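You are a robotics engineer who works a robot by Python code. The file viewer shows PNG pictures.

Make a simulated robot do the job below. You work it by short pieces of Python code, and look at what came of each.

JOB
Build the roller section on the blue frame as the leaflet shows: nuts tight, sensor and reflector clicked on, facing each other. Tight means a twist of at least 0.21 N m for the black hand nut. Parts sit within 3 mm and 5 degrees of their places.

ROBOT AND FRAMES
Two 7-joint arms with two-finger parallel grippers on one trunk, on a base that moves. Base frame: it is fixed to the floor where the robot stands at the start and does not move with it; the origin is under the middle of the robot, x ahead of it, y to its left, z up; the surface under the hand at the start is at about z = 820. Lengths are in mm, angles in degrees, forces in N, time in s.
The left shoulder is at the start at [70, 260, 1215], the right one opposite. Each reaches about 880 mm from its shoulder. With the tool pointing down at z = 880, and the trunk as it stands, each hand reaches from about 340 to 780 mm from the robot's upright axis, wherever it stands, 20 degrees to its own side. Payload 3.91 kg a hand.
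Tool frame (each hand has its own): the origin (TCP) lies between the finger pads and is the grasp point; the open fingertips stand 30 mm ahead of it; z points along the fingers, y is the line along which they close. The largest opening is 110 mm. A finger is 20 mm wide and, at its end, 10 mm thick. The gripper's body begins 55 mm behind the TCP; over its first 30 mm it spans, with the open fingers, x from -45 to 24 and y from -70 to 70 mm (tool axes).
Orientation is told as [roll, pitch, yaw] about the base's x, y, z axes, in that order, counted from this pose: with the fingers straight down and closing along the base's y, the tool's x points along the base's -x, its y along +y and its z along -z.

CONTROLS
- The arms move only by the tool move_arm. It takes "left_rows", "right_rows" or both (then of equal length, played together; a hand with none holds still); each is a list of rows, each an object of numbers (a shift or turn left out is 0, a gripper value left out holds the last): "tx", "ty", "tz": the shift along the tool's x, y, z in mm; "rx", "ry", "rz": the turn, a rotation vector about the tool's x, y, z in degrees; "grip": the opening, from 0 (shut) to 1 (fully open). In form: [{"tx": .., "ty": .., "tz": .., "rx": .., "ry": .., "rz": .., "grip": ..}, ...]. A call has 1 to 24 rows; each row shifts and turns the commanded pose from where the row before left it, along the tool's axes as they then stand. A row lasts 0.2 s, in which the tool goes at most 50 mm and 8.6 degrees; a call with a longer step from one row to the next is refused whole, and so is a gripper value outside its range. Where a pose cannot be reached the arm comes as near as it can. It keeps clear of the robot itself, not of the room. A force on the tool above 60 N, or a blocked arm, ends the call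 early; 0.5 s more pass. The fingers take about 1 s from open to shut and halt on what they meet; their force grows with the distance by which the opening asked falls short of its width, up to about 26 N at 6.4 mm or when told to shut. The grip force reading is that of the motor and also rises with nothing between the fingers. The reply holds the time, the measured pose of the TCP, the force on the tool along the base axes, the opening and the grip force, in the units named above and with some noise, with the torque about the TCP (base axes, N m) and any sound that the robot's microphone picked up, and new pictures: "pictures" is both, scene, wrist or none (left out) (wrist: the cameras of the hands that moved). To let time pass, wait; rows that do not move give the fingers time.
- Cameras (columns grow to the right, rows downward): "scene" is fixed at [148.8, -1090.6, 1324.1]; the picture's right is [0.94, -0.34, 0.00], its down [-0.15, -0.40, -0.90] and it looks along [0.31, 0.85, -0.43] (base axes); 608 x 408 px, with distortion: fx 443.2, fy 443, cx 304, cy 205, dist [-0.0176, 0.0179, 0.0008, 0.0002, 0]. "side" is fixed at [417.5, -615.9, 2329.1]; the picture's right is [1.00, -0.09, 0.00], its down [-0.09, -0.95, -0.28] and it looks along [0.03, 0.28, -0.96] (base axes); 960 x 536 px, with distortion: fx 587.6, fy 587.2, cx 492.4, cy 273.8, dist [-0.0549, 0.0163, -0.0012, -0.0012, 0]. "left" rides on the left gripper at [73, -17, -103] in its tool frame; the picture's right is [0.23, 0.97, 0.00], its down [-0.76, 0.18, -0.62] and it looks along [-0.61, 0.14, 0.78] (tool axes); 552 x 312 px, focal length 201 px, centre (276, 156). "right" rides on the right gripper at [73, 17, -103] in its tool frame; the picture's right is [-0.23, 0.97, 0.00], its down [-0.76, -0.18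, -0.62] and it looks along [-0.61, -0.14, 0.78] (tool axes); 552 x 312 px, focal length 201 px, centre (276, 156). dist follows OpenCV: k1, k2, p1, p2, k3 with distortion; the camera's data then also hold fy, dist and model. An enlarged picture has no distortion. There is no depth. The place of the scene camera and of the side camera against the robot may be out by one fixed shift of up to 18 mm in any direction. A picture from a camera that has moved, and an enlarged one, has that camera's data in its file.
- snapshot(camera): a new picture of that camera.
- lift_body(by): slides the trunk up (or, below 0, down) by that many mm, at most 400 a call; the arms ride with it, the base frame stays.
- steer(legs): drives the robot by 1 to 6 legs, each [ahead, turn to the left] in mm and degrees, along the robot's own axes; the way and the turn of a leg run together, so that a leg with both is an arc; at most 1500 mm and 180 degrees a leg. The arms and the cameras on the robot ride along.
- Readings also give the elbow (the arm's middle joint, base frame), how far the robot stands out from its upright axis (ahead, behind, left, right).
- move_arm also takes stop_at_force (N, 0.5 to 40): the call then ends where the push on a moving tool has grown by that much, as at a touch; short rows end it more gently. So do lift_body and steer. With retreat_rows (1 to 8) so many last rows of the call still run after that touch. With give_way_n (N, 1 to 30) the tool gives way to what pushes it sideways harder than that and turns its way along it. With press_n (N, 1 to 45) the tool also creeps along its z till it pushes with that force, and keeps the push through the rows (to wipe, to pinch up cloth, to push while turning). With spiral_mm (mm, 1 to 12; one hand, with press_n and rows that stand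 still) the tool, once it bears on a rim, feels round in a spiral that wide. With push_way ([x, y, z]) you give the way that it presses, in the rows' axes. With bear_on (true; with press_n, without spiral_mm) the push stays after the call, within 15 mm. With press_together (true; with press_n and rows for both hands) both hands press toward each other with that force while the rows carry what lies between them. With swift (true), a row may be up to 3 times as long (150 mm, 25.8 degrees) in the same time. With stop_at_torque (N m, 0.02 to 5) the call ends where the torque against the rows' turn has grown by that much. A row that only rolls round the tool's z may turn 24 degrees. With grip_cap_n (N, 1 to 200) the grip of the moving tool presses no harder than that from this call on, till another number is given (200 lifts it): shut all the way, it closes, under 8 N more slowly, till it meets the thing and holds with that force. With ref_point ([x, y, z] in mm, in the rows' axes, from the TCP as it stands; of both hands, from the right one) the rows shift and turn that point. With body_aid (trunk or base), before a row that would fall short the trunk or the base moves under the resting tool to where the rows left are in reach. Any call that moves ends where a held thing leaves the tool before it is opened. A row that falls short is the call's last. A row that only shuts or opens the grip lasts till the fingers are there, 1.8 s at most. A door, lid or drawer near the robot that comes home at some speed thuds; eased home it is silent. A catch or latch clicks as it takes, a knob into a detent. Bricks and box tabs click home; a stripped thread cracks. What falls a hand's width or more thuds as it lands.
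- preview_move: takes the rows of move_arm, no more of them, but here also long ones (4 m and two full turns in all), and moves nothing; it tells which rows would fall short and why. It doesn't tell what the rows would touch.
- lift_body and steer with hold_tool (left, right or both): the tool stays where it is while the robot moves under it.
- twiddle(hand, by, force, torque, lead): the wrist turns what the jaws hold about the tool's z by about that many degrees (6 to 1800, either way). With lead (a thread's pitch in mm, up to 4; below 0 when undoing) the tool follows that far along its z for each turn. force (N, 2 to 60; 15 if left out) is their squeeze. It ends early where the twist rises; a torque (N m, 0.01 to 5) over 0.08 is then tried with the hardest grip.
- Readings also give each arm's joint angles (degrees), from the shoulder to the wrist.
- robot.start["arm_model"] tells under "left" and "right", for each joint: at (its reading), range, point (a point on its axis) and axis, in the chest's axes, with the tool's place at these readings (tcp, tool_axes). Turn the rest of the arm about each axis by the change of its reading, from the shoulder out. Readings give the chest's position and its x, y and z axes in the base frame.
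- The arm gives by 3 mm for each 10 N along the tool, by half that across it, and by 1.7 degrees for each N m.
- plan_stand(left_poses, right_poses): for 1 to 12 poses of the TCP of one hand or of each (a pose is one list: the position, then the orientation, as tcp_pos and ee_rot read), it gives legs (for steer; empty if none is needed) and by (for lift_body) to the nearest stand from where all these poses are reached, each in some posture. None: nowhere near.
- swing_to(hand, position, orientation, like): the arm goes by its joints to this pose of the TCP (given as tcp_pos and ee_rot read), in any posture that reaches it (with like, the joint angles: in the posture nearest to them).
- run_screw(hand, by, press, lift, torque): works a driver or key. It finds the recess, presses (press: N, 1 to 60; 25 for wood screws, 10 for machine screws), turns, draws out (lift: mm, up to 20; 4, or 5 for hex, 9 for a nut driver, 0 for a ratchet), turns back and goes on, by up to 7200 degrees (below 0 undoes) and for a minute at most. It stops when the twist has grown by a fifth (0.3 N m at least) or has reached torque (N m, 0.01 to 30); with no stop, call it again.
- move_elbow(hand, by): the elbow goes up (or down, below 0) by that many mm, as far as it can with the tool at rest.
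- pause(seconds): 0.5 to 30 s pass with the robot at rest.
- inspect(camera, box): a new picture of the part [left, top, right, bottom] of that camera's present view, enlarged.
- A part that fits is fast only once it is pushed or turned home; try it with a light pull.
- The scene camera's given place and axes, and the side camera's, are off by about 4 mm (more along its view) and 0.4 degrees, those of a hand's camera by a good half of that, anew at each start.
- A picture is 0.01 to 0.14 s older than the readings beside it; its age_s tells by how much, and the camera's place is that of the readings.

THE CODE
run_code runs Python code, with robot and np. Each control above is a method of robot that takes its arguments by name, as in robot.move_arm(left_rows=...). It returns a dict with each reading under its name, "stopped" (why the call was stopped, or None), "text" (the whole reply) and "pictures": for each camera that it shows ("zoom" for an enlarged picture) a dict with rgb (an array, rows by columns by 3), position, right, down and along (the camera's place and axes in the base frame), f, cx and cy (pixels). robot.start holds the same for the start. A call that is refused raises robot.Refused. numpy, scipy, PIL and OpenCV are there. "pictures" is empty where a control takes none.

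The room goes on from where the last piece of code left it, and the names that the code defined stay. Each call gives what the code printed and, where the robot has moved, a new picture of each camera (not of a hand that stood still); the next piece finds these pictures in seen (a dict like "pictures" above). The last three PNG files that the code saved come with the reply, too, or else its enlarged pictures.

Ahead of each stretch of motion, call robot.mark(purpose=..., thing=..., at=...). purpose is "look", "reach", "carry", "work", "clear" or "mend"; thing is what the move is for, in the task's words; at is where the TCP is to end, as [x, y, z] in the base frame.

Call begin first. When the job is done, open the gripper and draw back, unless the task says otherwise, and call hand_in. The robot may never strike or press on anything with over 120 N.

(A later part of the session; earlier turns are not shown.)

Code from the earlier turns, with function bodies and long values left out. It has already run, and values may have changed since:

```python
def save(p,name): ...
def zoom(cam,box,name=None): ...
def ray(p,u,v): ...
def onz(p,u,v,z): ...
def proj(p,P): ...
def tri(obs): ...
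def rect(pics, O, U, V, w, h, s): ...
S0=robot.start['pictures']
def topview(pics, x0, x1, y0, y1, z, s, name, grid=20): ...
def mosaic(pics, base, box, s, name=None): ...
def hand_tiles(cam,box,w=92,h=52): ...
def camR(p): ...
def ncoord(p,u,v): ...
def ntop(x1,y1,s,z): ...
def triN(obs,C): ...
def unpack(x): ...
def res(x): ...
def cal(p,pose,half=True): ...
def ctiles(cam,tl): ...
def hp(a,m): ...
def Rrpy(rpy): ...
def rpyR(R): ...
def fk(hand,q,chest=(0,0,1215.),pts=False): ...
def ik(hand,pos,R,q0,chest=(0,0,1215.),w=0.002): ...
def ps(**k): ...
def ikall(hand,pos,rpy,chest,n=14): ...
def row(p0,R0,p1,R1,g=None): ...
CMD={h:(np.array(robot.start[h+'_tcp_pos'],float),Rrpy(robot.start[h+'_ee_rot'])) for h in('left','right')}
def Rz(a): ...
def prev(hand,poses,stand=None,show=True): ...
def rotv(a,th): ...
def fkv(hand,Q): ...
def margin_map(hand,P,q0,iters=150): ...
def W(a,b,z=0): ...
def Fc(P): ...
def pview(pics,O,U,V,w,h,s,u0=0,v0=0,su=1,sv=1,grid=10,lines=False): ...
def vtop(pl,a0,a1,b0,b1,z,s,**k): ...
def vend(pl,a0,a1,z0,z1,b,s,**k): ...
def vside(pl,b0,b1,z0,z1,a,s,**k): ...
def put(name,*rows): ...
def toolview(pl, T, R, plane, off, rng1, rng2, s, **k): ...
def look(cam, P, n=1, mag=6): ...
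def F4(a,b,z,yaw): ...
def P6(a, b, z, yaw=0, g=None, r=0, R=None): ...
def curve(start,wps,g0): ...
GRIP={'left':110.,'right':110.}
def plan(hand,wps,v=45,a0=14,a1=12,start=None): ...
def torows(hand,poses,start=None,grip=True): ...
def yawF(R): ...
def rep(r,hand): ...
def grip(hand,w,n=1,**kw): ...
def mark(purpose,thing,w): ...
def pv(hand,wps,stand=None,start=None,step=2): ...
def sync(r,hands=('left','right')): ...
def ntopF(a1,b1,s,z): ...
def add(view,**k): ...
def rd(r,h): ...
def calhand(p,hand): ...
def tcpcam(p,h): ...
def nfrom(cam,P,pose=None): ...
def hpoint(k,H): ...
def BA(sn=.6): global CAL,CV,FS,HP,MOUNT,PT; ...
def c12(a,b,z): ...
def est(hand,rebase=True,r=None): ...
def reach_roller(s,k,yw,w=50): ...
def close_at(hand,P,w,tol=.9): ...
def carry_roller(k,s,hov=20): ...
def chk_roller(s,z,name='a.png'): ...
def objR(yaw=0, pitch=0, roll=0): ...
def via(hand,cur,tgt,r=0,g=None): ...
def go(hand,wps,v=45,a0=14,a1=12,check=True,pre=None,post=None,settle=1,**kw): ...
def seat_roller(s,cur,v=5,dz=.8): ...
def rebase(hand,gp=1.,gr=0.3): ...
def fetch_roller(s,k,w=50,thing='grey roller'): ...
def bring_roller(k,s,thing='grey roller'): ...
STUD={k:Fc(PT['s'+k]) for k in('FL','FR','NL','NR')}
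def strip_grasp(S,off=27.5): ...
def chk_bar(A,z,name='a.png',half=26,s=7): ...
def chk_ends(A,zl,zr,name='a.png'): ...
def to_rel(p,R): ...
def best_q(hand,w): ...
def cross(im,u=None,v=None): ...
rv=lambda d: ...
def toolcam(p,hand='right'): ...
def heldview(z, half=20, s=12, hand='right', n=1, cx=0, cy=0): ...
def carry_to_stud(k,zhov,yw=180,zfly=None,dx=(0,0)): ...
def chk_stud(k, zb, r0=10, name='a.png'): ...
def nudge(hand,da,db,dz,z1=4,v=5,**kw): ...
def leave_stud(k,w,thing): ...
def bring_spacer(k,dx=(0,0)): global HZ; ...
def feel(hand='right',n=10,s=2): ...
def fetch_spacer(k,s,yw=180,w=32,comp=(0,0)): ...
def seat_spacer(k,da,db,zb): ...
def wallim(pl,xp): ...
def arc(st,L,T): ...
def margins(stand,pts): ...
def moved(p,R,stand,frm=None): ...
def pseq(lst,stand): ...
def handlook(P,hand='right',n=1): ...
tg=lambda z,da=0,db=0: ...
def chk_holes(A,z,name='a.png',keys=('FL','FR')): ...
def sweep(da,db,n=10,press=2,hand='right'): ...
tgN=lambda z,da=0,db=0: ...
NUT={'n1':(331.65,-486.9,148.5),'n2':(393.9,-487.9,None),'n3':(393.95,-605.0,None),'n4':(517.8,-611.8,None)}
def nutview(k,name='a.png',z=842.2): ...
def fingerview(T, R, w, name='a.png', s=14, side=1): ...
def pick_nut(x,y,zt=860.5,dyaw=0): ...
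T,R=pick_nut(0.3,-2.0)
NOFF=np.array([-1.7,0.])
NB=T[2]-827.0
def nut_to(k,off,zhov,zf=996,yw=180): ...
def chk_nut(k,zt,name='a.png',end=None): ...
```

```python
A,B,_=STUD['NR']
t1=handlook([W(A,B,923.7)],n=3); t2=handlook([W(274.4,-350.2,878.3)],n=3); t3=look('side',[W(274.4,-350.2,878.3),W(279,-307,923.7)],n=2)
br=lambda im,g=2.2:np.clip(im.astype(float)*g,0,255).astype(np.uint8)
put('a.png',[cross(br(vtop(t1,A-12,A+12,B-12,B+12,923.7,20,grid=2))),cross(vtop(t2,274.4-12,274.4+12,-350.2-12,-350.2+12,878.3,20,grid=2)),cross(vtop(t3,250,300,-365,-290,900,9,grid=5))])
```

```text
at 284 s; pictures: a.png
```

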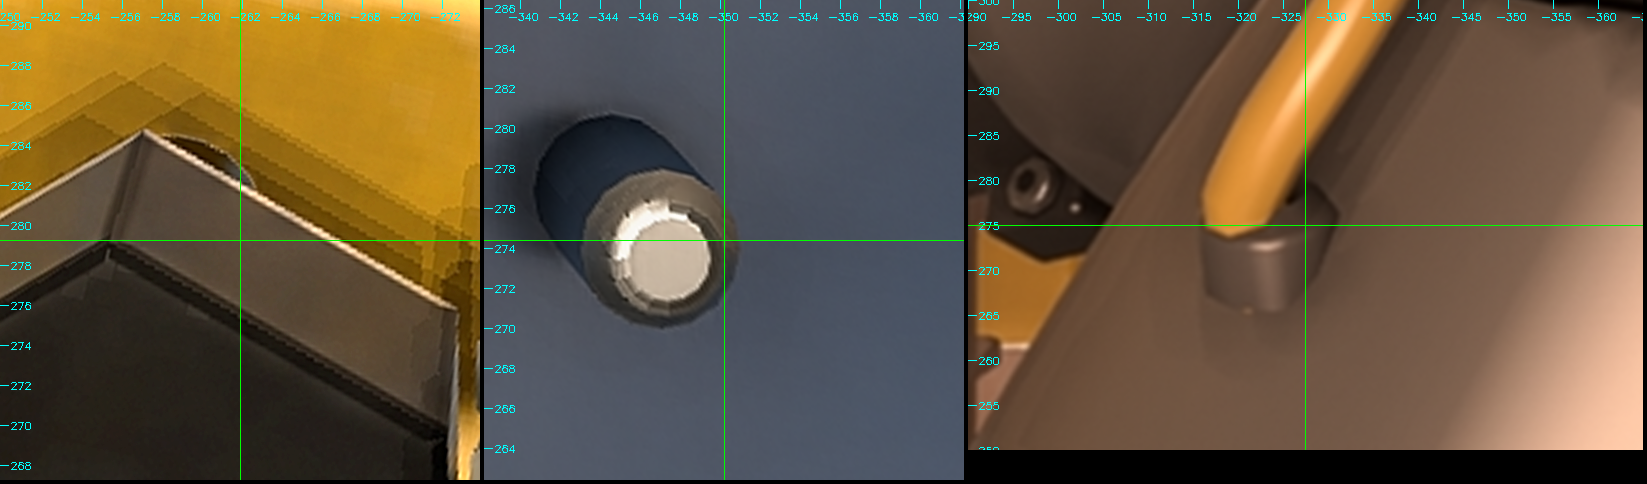

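```python
T,R=est('right',False); CMD['right']=(T,CMD['right'][1])
r=nudge('right',0.1,1.4,-11,z1=1,v=2,stop_at_force=4)
T,R=est('right',False); chk_nut('NR',T[2]-18.1)
```

```text
est [ 279.91 -260.9   971.79] [  0.05  -0.04 179.67] cam-read [0.19 1.28 0.18] est-cmd [-1.03  0.99 -1.8 ] [ 0.05 -0.04 -0.33]
right t 286.0 at [ 279.69 -261.35  962.9 ] rot [  0.1   -0.1  179.67] err [-0.31 -1.85  2.11] F [0.8, 0.0, 0.6] M [0.01, 0.01, 0.0] w 28.6 25.8 q [73.3, 47.7, -119.2, 131.6, -63.9, -35.2, 6.5] chest z 1410.4
   ["right joints allow a turn about the tool's z of: [160.0, -170.0]"]
  est [ 280.09 -261.21  962.94] [  0.07  -0.12 179.67] cam-read [0.79 0.28 0.07] est-cmd [ 0.08 -1.71  2.14] [ 0.07 -0.12 -0.33]
at 286 s; pictures: scene, right, side, a.png
```

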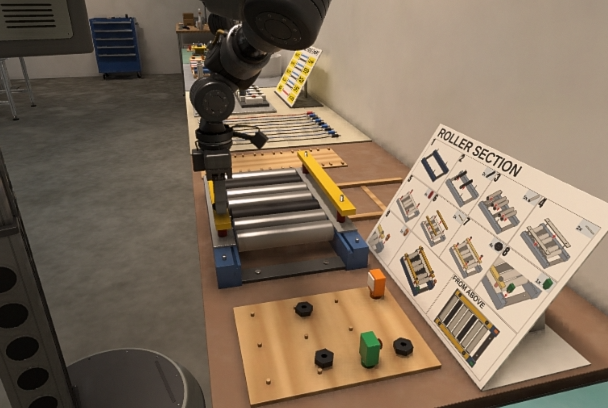

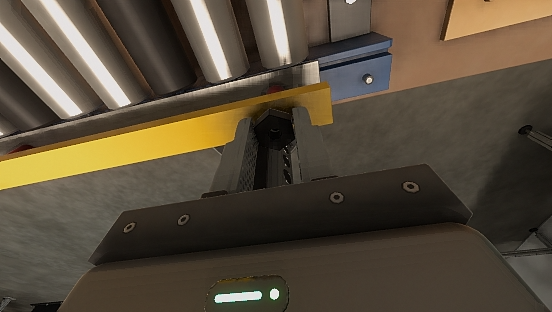

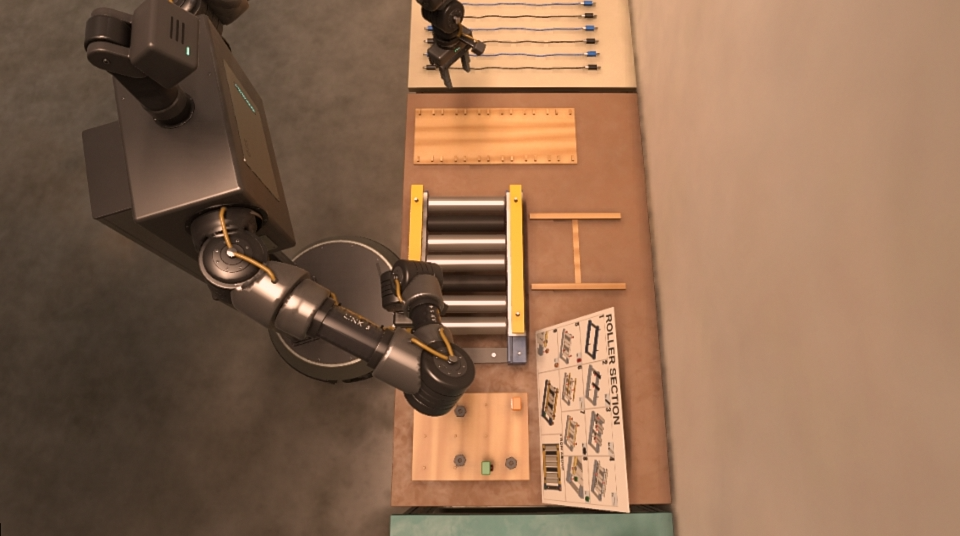

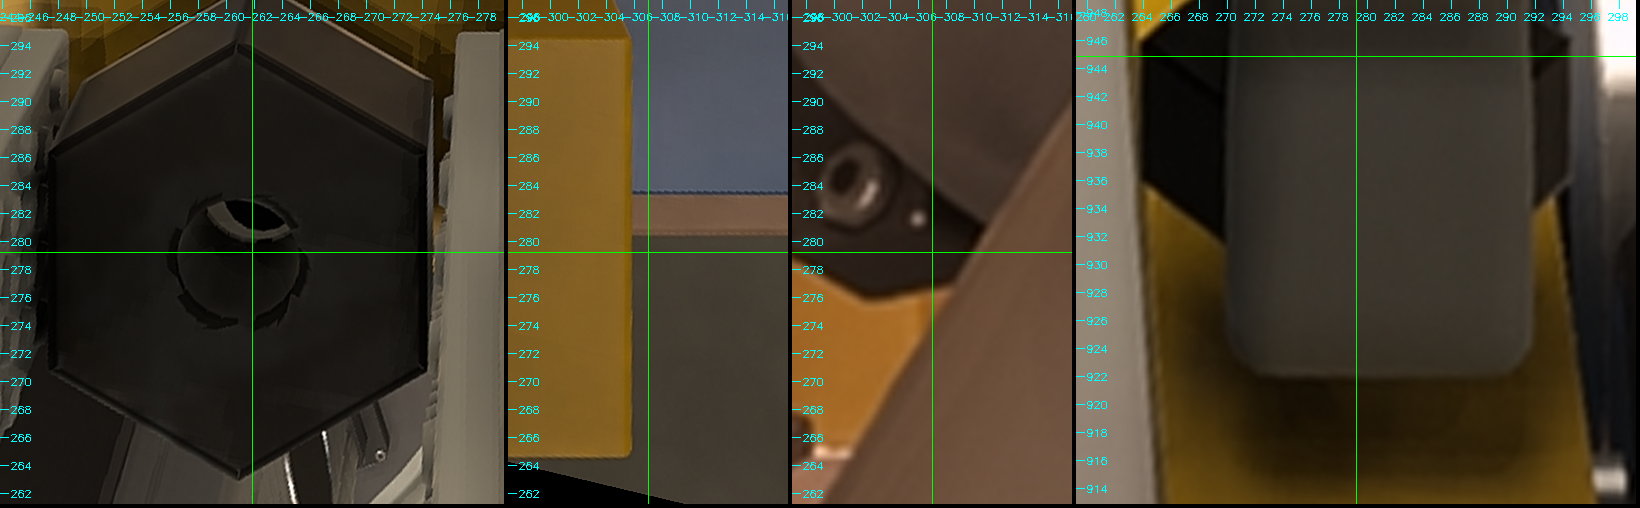

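```python
r=nudge('right',0,0,-6,v=1.5,stop_at_force=4)
T,R=est('right',False); chk_nut('NR',T[2]-17.8)
```

```text
right t 287.2 at [ 279.77 -261.04  960.6 ] rot [  0.2    0.   179.37] err [-0.24 -1.54  5.81] F [1.8, -2.0, 1.6] M [-0.12, -0.02, -0.11] w 28.3 26.2 q [72.9, 47.4, -119.2, 131.3, -63.9, -35.5, 6.8] chest z 1411.7
STOPPED stopped in row 4 (right hand): the force on the tool changed by as much as was asked; the commanded pose now lies on the row's line, as far along as the tool got
   ["right joints allow a turn about the tool's z of: [160.0, -170.0]", "stopped in row 4 (right hand): the force on the tool changed by as much as was asked; the commanded pose now lies on the row's line, as far along as the tool got"]
  est [ 279.73 -260.88  960.82] [  0.17   0.01 179.43] cam-read [-0.08  0.33  0.44] est-cmd [-0.04  0.16  0.22] [-0.03  0.01  0.06]
at 287 s; pictures: scene, side, a.png
```

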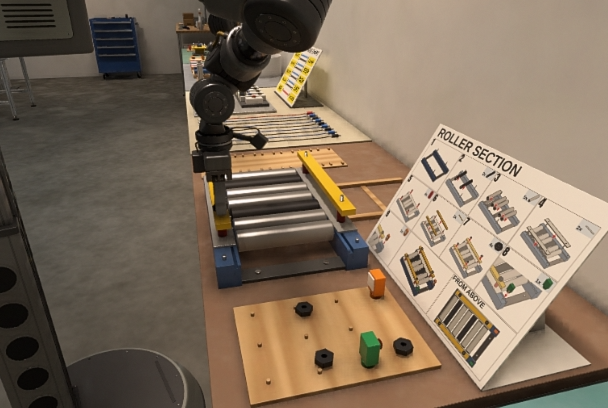

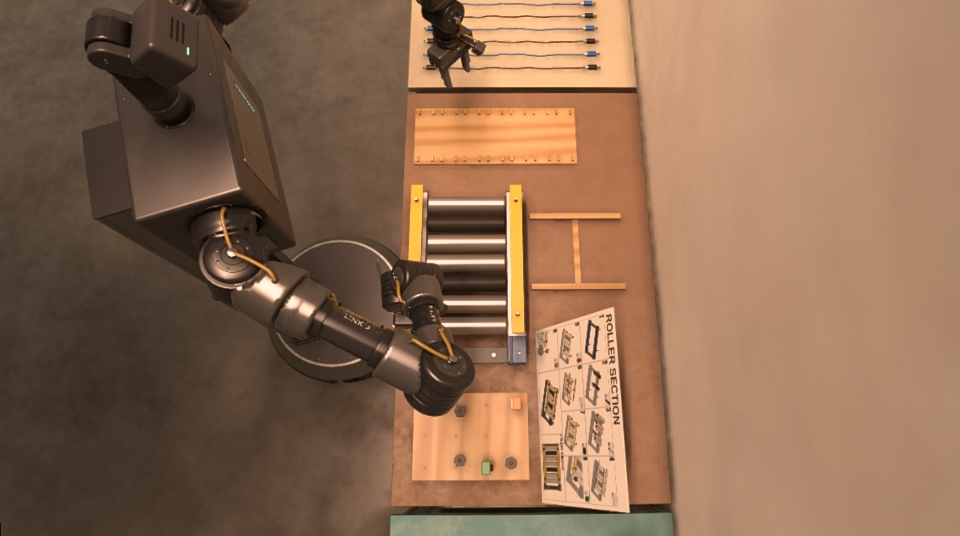

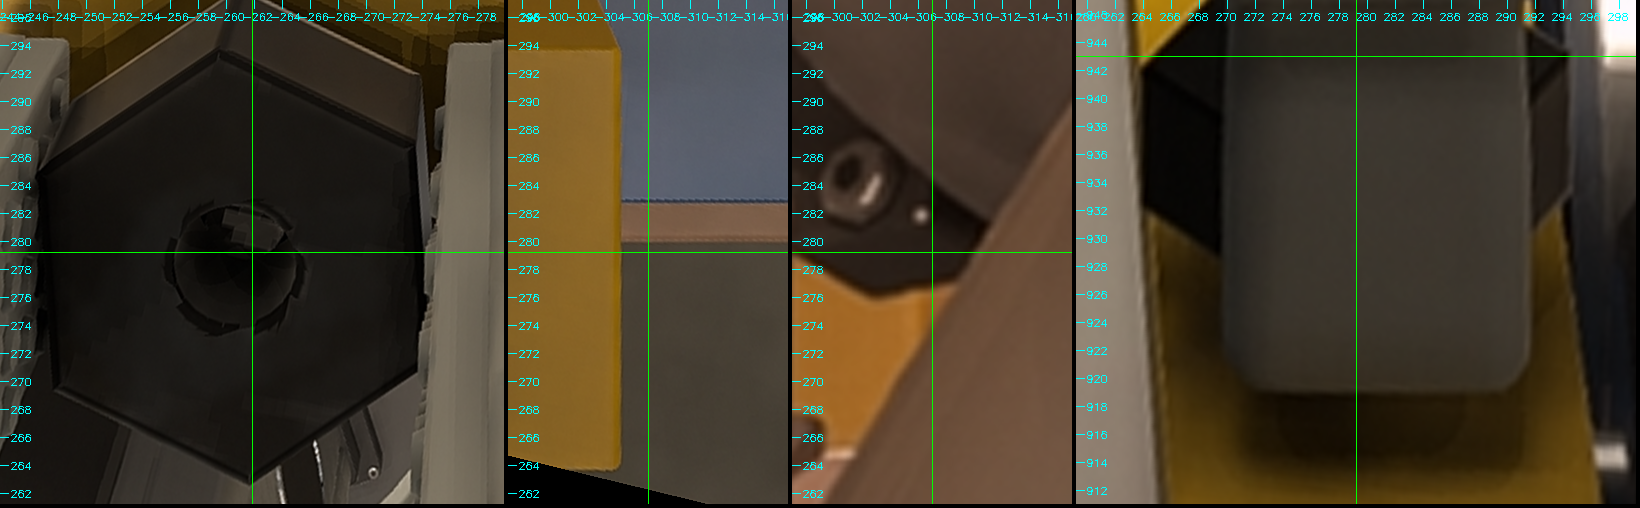

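```python
mark('work','black hand nut',P6(278.3,-261,956.5))
p,Rc=CMD['right']
r=go('right',[dict(p=p+W(-1.7,0,0),R=Rc,g=None,r=0)],pre=36,v=2,a0=3,a1=4,settle=2)
T,R=est('right',False); put('a.png',[br(heldview(17.8,20,16,n=2)),cross(vend(look('scene',W(279.25,-261.9,933),n=3),259.25,299.25,911,947,-261.9,16,grid=2),None,4*16)])
```

```text
right t 288.4 at [ 278.65 -260.94  958.5 ] rot [  -0.2     0.3  -179.93] err [ 0.59  0.1  -2.1 ] F [-0.6, 0.4, 0.4] M [0.01, -0.04, -0.02] w 36.3 0.1 q [72.6, 47.8, -119.1, 131.5, -63.4, -36.1, 5.8] chest z 1411.4
   ['left_mean force: [0.42, -0.46, -0.31]', 'right_mean force: [-0.33, 0.1, 0.18]', "right joints allow a turn about the tool's z of: [160.0, -170.0]"]
  est [ 278.56 -260.54  959.5 ] [  -0.22    0.26 -179.98] cam-read [-0.18  0.79  2.  ] est-cmd [ 0.5  0.5 -1.1] [  -0.42    0.26 -359.35]
at 288 s; pictures: scene, right, side, a.png
```

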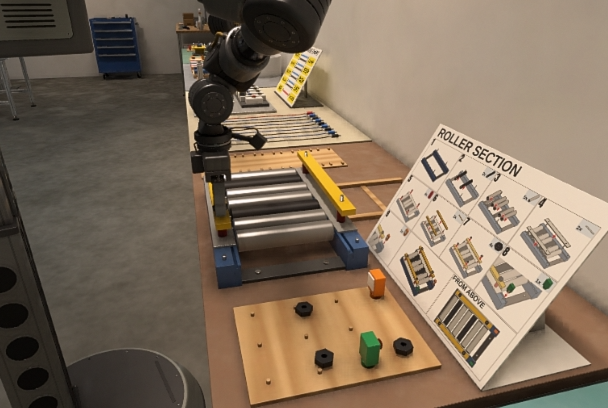

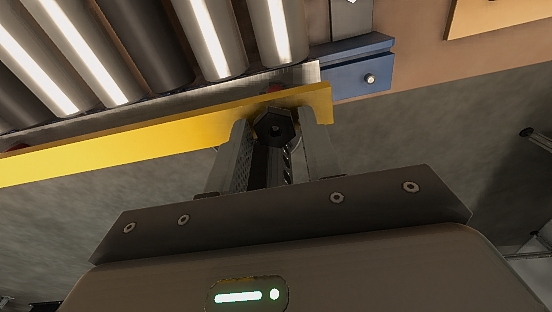

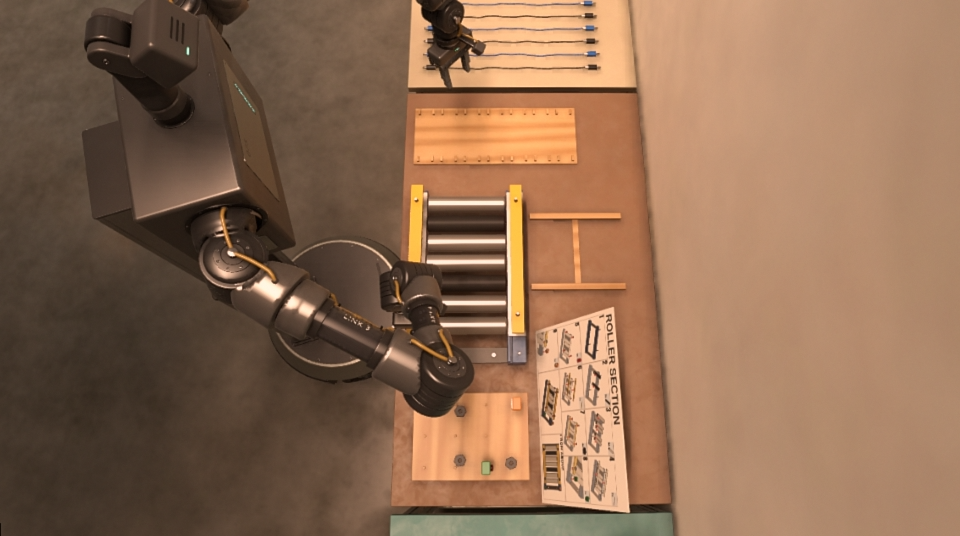

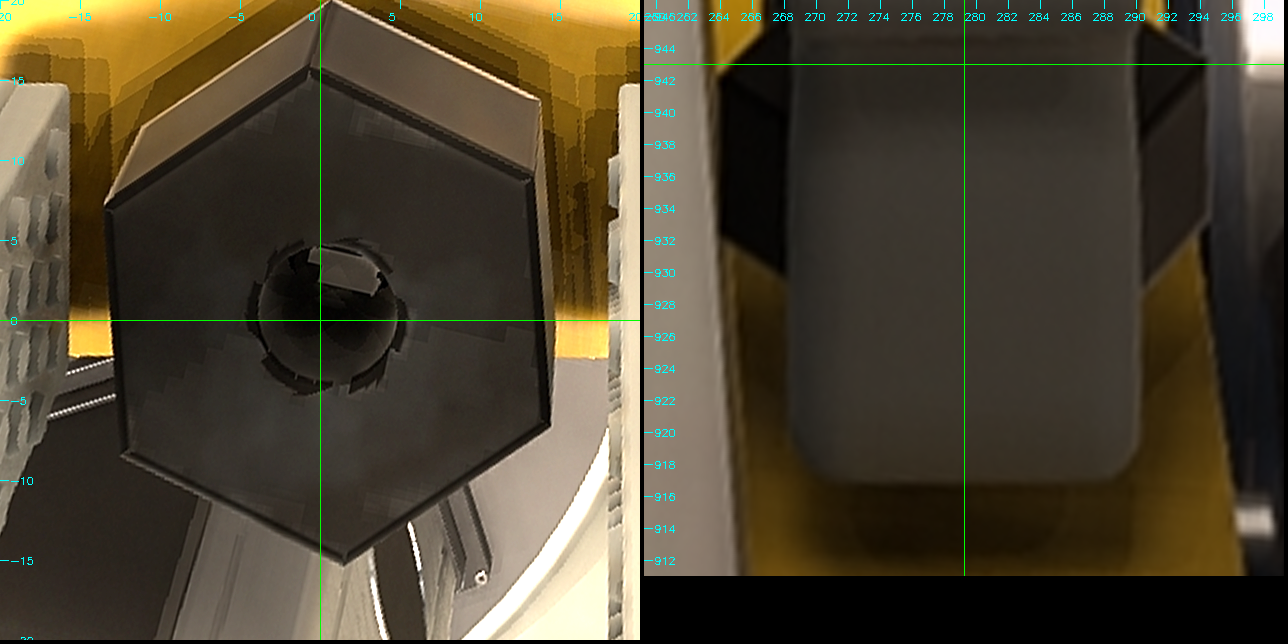

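```python
base=toolcam(S0['right'],'right')
tl=[]
for y in(-18,18):
  for z in(30,10,-10):
    (u,v),_=proj(base,[0,y,z]); l=float(np.clip(u-46,0,552-92));t=float(np.clip(v-26,0,312-52)); tl.append(toolcam(zoom('right',[l,t,l+92,t+52]),'right'))
put('a.png',[cross(br(pview(tl,[16,-30,30],[0,1,0],[-1,0,0],60,32,14,-30,16,1,-1,grid=2),1.5)),cross(br(pview(tl,[-16,-18.15,-10],[1,0,0],[0,0,1],32,46,14,-16,-10,1,1,grid=2),1.5),None,40*14)])
fingerview(T,R,36.3,'b.png')
```

```text
at 288 s; pictures: a.png, b.png
```

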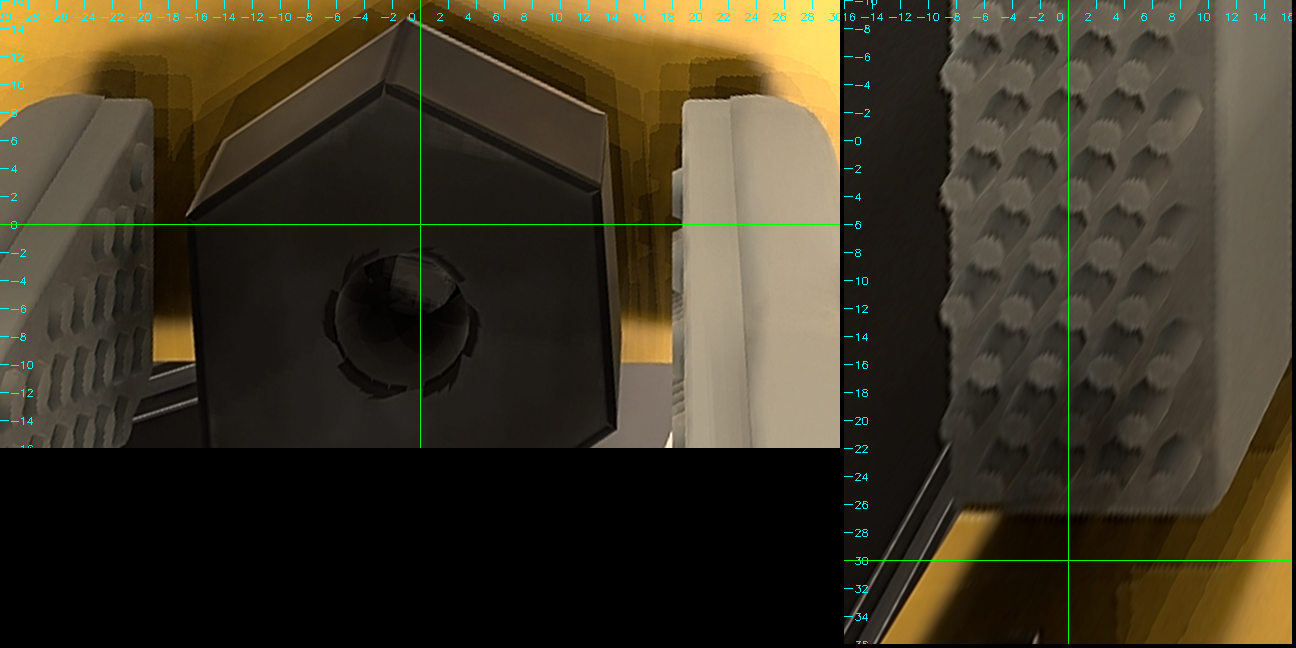

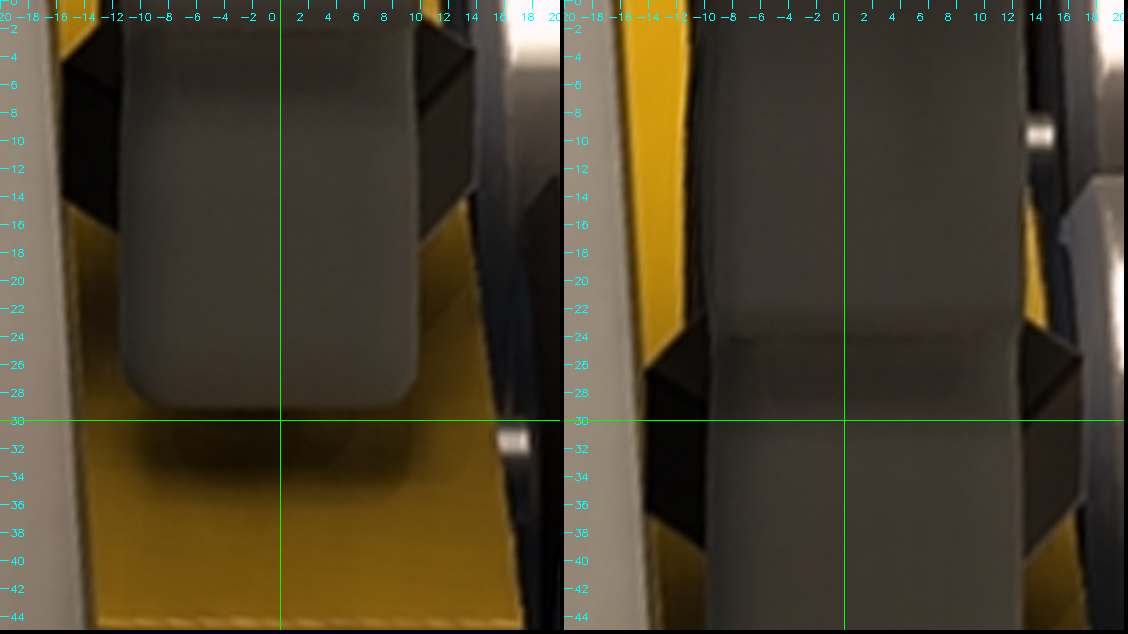

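```python
XB=0.8
p,Rc=CMD['right']
r=go('right',[dict(p=p+W(1.4,-0.6,0),R=Rc,g=None,r=0)],v=2,a0=3,a1=4,settle=1)
im0=br(heldview(17.3,20,12,n=2))
r=robot.twiddle(hand='right',by=720,force=15,torque=0.3,lead=1.25); rep(r,'right'); CMD['right']=rd(r,'right'); GRIP['right']=r['right_width']
T,R=est('right',False)
put('a.png',[im0,br(heldview(17.3,20,12,n=2)),cross(vend(look('scene',W(279.25,-261.9,933),n=3),259.25,299.25,911,951,-261.9,12,grid=2),None,8*12)])
```

```text
right t 289.0 at [ 279.24 -261.89  958.5 ] rot [  -0.2     0.2  -179.93] err [-0.23 -0.25 -2.1 ] F [-0.2, -0.3, -0.4] M [-0.02, -0.01, 0.02] w 36.3 0.1 q [72.6, 48.0, -119.0, 131.3, -63.3, -35.9, 5.3] chest z 1411.4
   ["right joints allow a turn about the tool's z of: [160.0, -170.0]"]
right t 337.6 at [ 279.32 -261.69  956.2 ] rot [  -0.2     0.3  -179.93] err [-0.15 -0.04 -4.4 ] F [0.4, -0.1, 0.0] M [-0.03, 0.03, 0.0] w 44.0 0.1 q [50.8, 51.2, -87.0, 130.5, -83.6, -36.7, 4.1] chest z 1410.7
   ['left_mean force: [-0.03, -0.19, -0.23]', 'right_mean force: [0.1, 0.17, 0.1]', 'fingers rolled: 720.0', 'strokes: 6']
  est [ 279.54 -260.35  956.75] [  -0.21    0.26 -179.96] cam-read [0.44 2.67 1.09] est-cmd [0.22 1.34 0.55] [-0.01 -0.04 -0.03]
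at 338 s; pictures: scene, right, side, a.png
```

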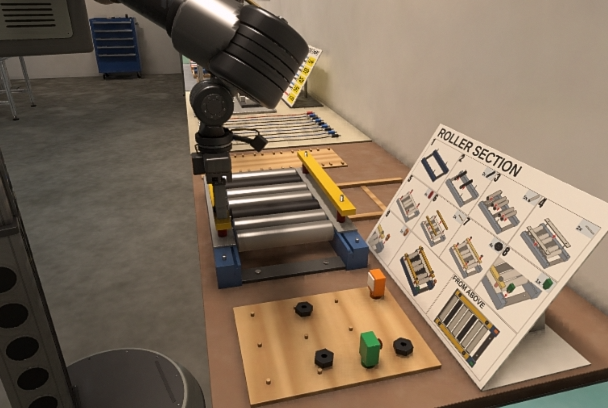

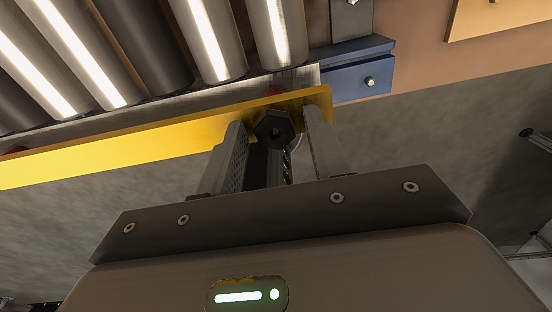

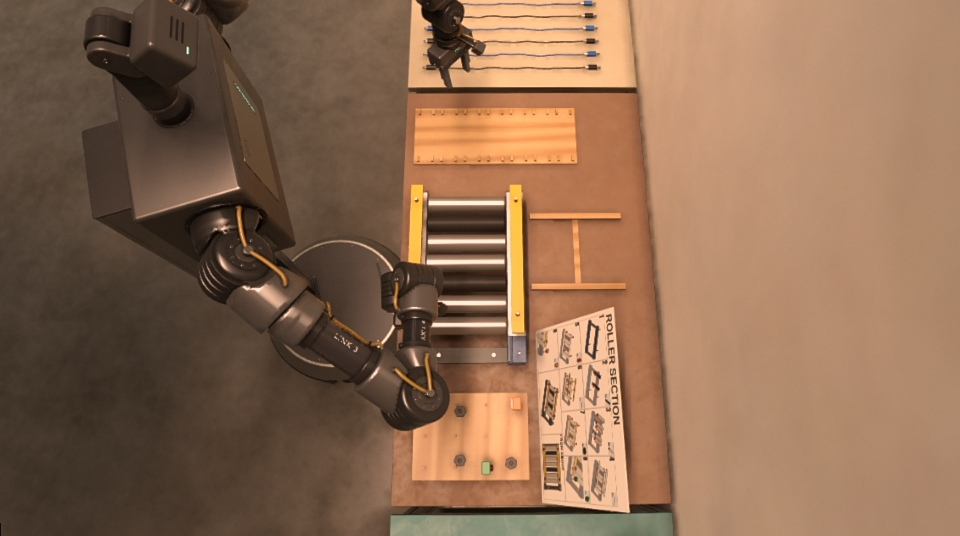

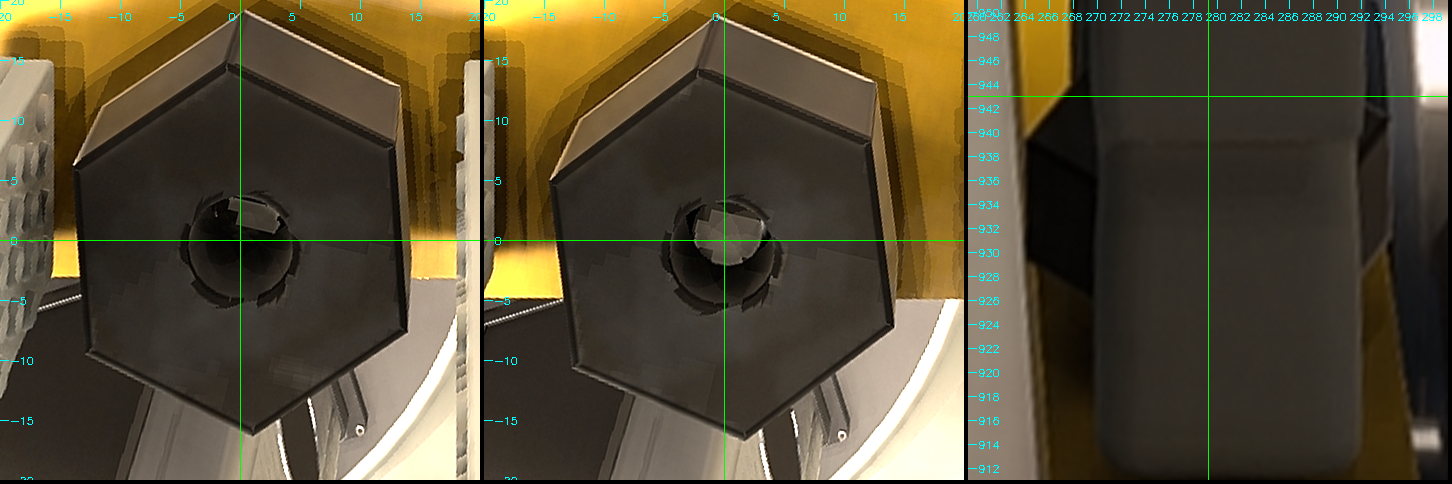

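```python
print(r['right_elbow'])
def tw(by,torque=0.3):
    r=robot.twiddle(hand='right',by=by,force=15,torque=torque,lead=1.25); rep(r,'right'); CMD['right']=rd(r,'right'); GRIP['right']=r['right_width']; print(r['right_elbow']); return r
def nutpic(k,name='a.png'):
    A,B,_=STUD[k]; T,R=est('right',False)
    put(name,[br(heldview(T[2]-939,20,14,n=2)),cross(vend(look('scene',W(A,B,933),n=3),A-24,A+24,911,951,B,14,grid=2),None,(951-938.9)*14)])
r=tw(960); print(r['text']); nutpic('NR')
```

```text
[289.5, -516.8, 1249.4]
right t 401.2 at [ 278.92 -261.72  955.1 ] rot [  -0.3     0.2  -158.33] err [-0.4  -0.03 -1.1 ] F [-0.5, 0.3, -0.5] M [-0.01, -0.02, 0.0] w 44.2 0.1 q [48.2, 51.2, -83.8, 129.8, -84.7, -36.9, -18.7] chest z 1410.7
STOPPED the twist at the wrist rose to the torque asked for
   ['left_mean force: [-0.05, 0.02, -0.04]', 'right_mean force: [-0.5, -0.01, 0.14]', 'fingers rolled: 738.0', 'strokes: 8']
[280.0, -515.2, 1239.1]
time: 401.2
left_tcp_pos: [414.0, 302.8, 1059.6]
left_ee_rot: [0.2, 8.0, 131.7]
left_ft_force: [-0.5, 0.0, -0.4]
left_mean force: [-0.05, 0.02, -0.04]
left_moment: [-0.03, 0.0, 0.01]
left_width: 55.9
left_finger_force: 0.1
left_joint angles: [93.7, 29.9, -117.2, 88.4, -56.7, 4.4, -91.9]
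left_elbow: [213.3, 452.7, 1419.7]
right_tcp_pos: [255.2, -284.9, 955.1]
right_ee_rot: [-0.3, 0.2, -163.3]
right_ft_force: [-0.5, 0.3, -0.5]
right_mean force: [-0.5, -0.01, 0.14]
right_moment: [-0.01, -0.02, 0.0]
right_width: 44.2
right_finger_force: 0.1
right_joint angles: [48.2, 51.2, -83.8, 129.8, -84.7, -36.9, -18.7]
right_elbow: [280.0, -515.2, 1239.1]
trunk travel left (down, up): [-922.0, 18.0]
robot x, y, heading: [-100.8, -52.6, 12.6]
stands out: [644.0, 284.0, 507.0, 605.0]
chest position: [-97.5, -53.4, 1410.7]
chest axes: [[0.9754, 0.2206, -0.0002], [-0.2206, 0.9754, 0.0], [0.0002, 0.0, 1.0]]
fingers rolled: 738.0
strokes: 8
stopped: the twist at the wrist rose to the torque asked for
  est [ 279.45 -261.07  954.82] [  -0.3     0.2  -158.39] cam-read [ 1.06  1.29 -0.56] est-cmd [ 0.53  0.65 -0.28] [-0.   -0.   -0.06]
at 401 s; pictures: scene, right, side, a.png
```

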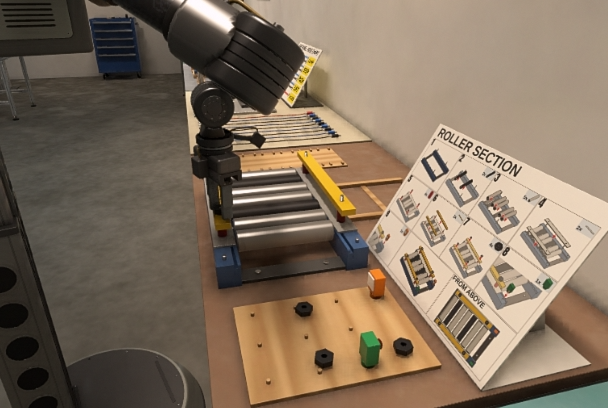

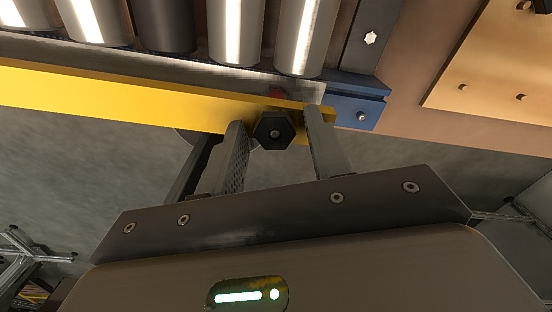

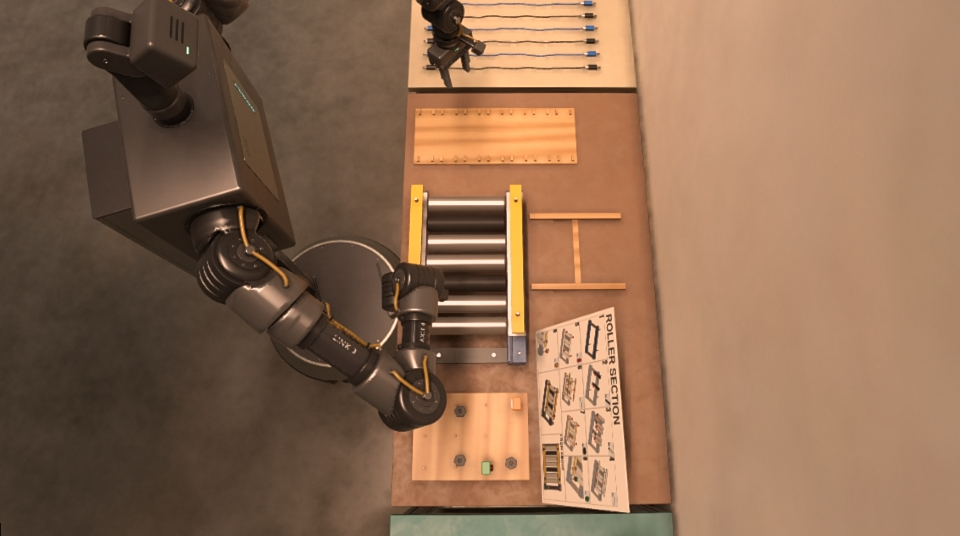

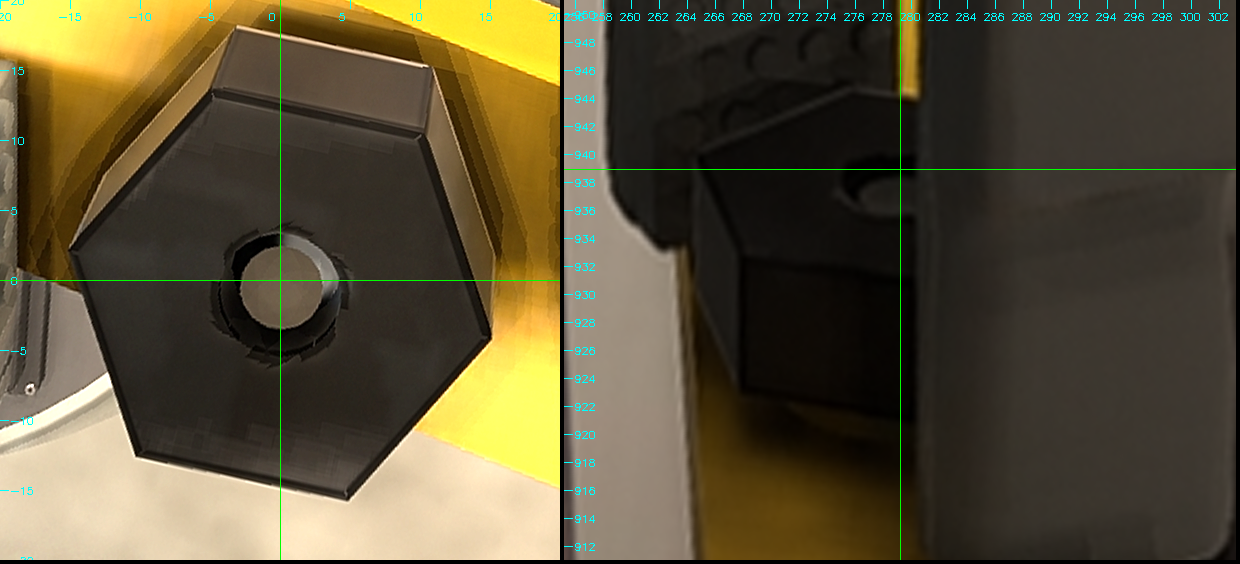

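```python
NUT['n2']=(393.9,-487.9,117.); NUT['n3']=(393.95,-605.0,247.2); NUT['n4']=(517.8,-611.8,201.8)
def to_nut(k,via_=None,g=40):
    rebase('right',1,.6); p=Fc(CMD['right'][0]); y0=yawF(CMD['right'][1])[2]%360; a,b,yw=NUT[k]
    mark('reach','black hand nut',P6(a,b,861,yw))
    mid=via_ or [P6(p[0]*.35+a*.65,-385,978,y0*.3+yw*.7,g=g,r=70)]
    return go('right',[P6(p[0],p[1],980,g=GRIP['right'],R=CMD['right'][1],r=8)]+mid+[P6(a,b,925,yw,g=g,r=18),P6(a,b,882,yw,g=g)])
r=to_nut('n2'); T,R=nutview('n2')
```

```text
est [ 279.45 -261.07  954.82] [  -0.3     0.2  -158.39] cam-read [ 1.06  1.29 -0.56] est-cmd [ 0.53  0.65 -0.28] [-0.   -0.   -0.06]
right t 404.8 at [ 396.04 -486.52  881.  ] rot [  0.1   -0.1  116.97] err [ 2.14  1.38 -1.  ] F [-0.2, -0.4, 0.6] M [0.01, -0.02, -0.02] w 40.3 0.1 q [52.5, 71.9, -99.7, 90.6, -44.4, -11.4, 5.7] chest z 1410.7
   ["right joints allow a turn about the tool's z of: [170.0, -180.0]"]
  est [ 395.27 -486.74  881.33] [  0.16  -0.02 116.99] cam-read [-1.54 -0.45  0.65] est-cmd [ 1.37  1.16 -0.67] [ 0.16 -0.02 -0.01]
at 405 s; pictures: scene, right, side, a.png
```

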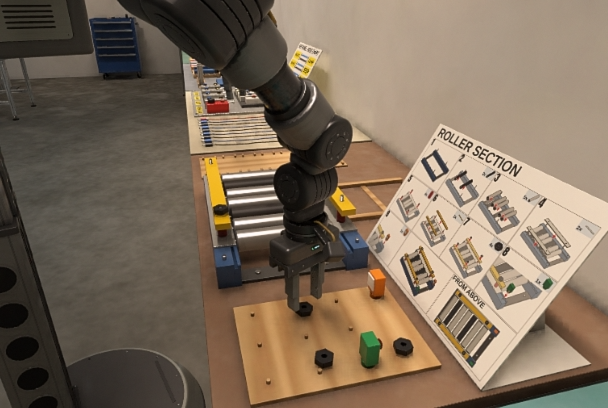

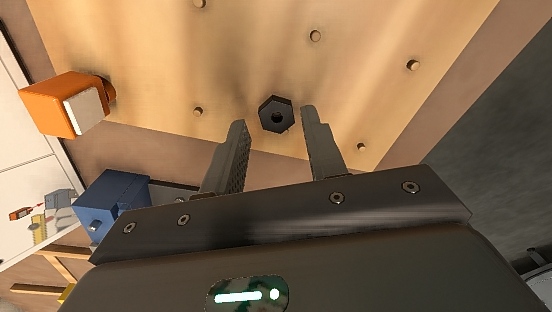

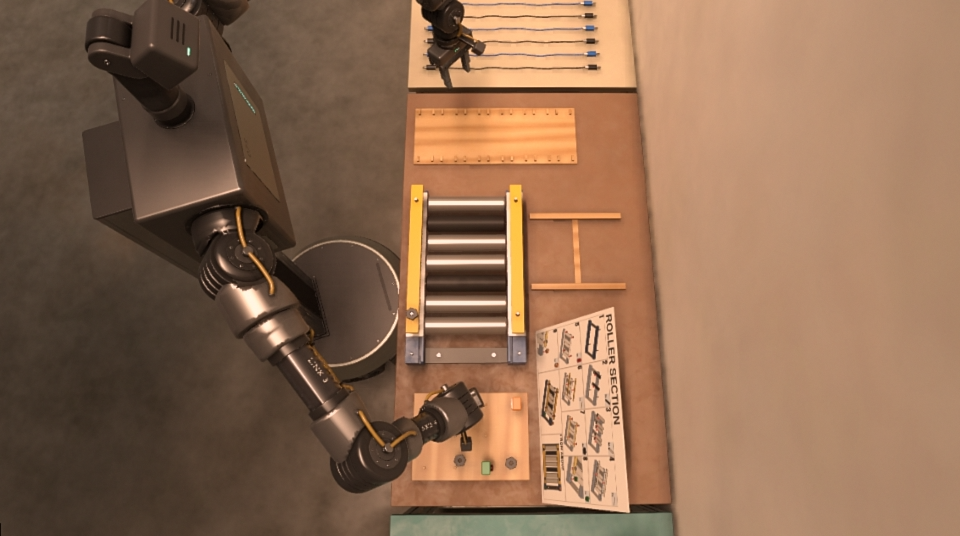

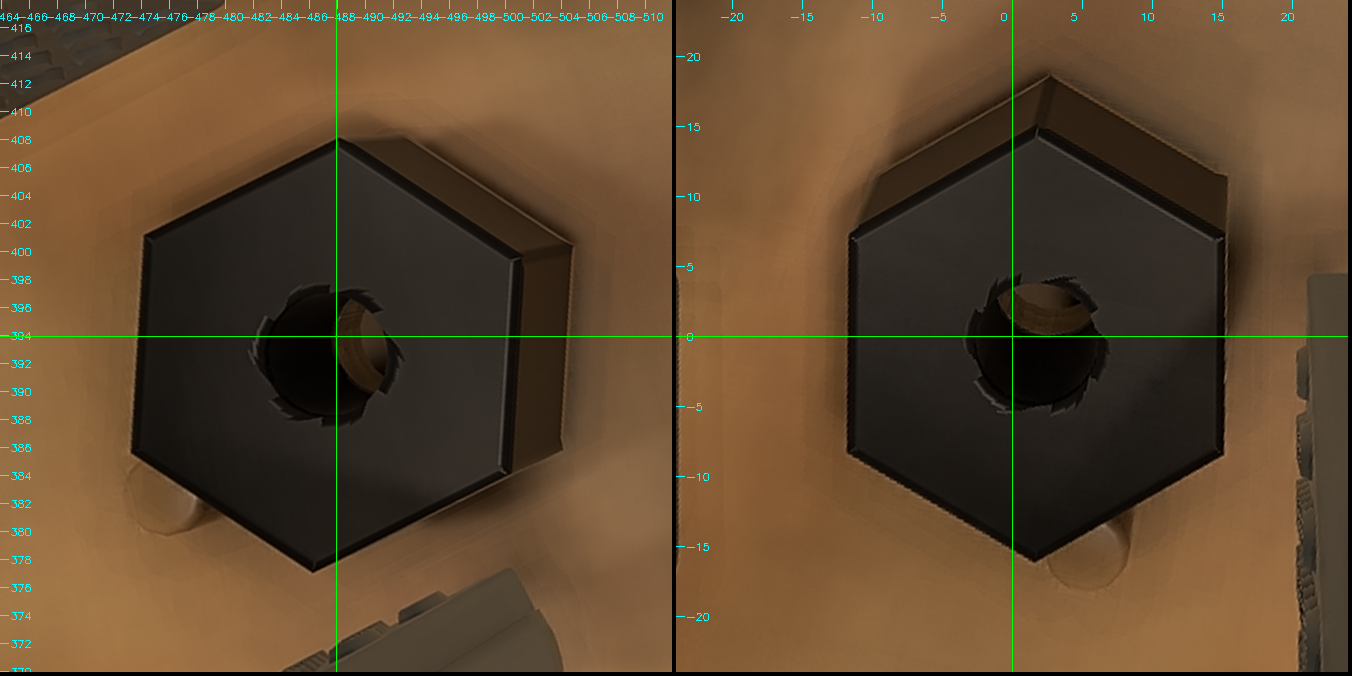

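```python
T,R=pick_nut(0.2,1.3,zt=861.3)
```

```text
est [ 395.27 -486.74  881.33] [  0.16  -0.02 116.99] cam-read [-1.54 -0.45  0.65] est-cmd [ 1.37  1.16 -0.67] [ 0.16 -0.02 -0.01]
right t 406.6 at [ 393.11 -488.68  861.3 ] rot [  0.2   -0.1  117.07] err [-1.09 -1.17  0.  ] F [-0.4, 0.7, -0.4] M [0.0, 0.01, -0.02] w 28.8 25.9 q [50.1, 70.1, -100.2, 87.6, -41.5, -10.8, 4.6] chest z 1410.7
   ['left_mean force: [-0.32, -0.13, -0.2]', 'right_mean force: [-0.02, 0.13, -0.1]', "right joints allow a turn about the tool's z of: [170.0, -190.0]"]
  est [ 393.21 -488.57  861.76] [  0.22  -0.09 117.04] cam-read [0.19 0.23 0.93] est-cmd [-0.99 -1.05  0.46] [ 0.22 -0.09  0.04]
at 407 s; pictures: scene, right, side, a.png
```

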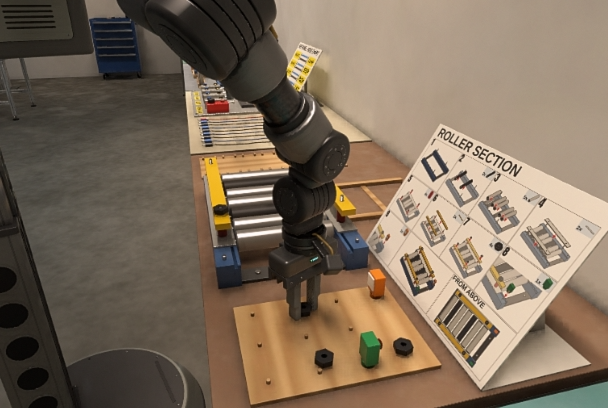

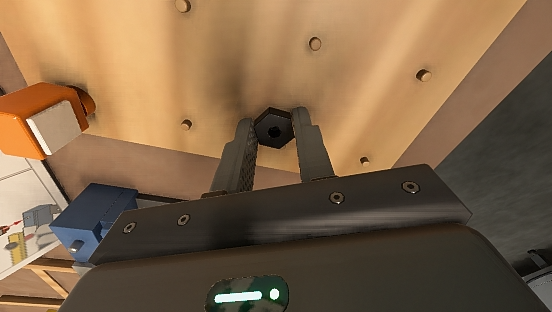

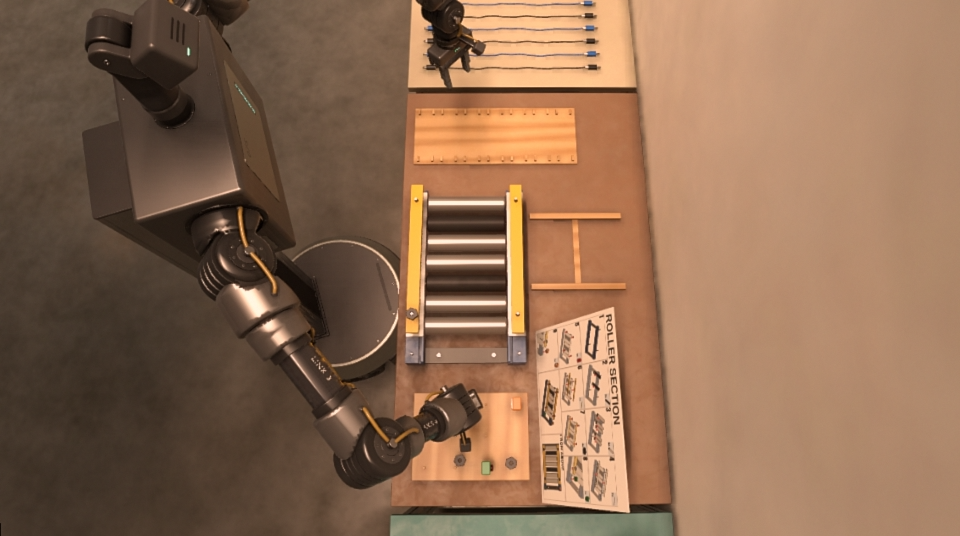

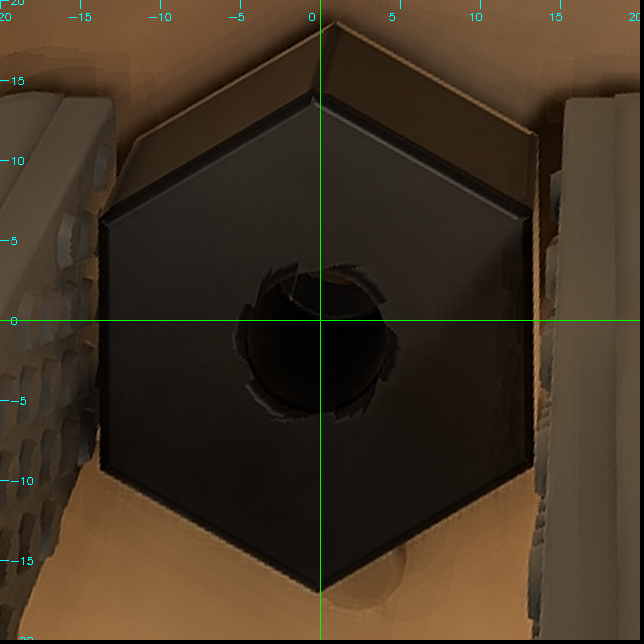

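```python
ims=[]
for k in('NL','FL','FR'):
    A,B,_=STUD[k]; s=1 if B>0 else -1; E=B+s*45.1
    pl=look('side',W(A,(B+E)/2,925),n=3)
    ims.append([cross(vtop(pl,A-18,A+18,E-8,E+8,923.7,14,grid=2)),cross(vtop(pl,A-18,A+18,B-8,B+8,936.4,14,grid=2))])
put('a.png',sum(ims,[]))
A,B,_=STUD['NR']
put('b.png',[cross(br(vend(look('scene',W(A,B,933),n=3),A-24,A+24,905,951,B,14,grid=2),1.6),None,(951-938)*14)])
```

```text
at 407 s; pictures: a.png, b.png
```

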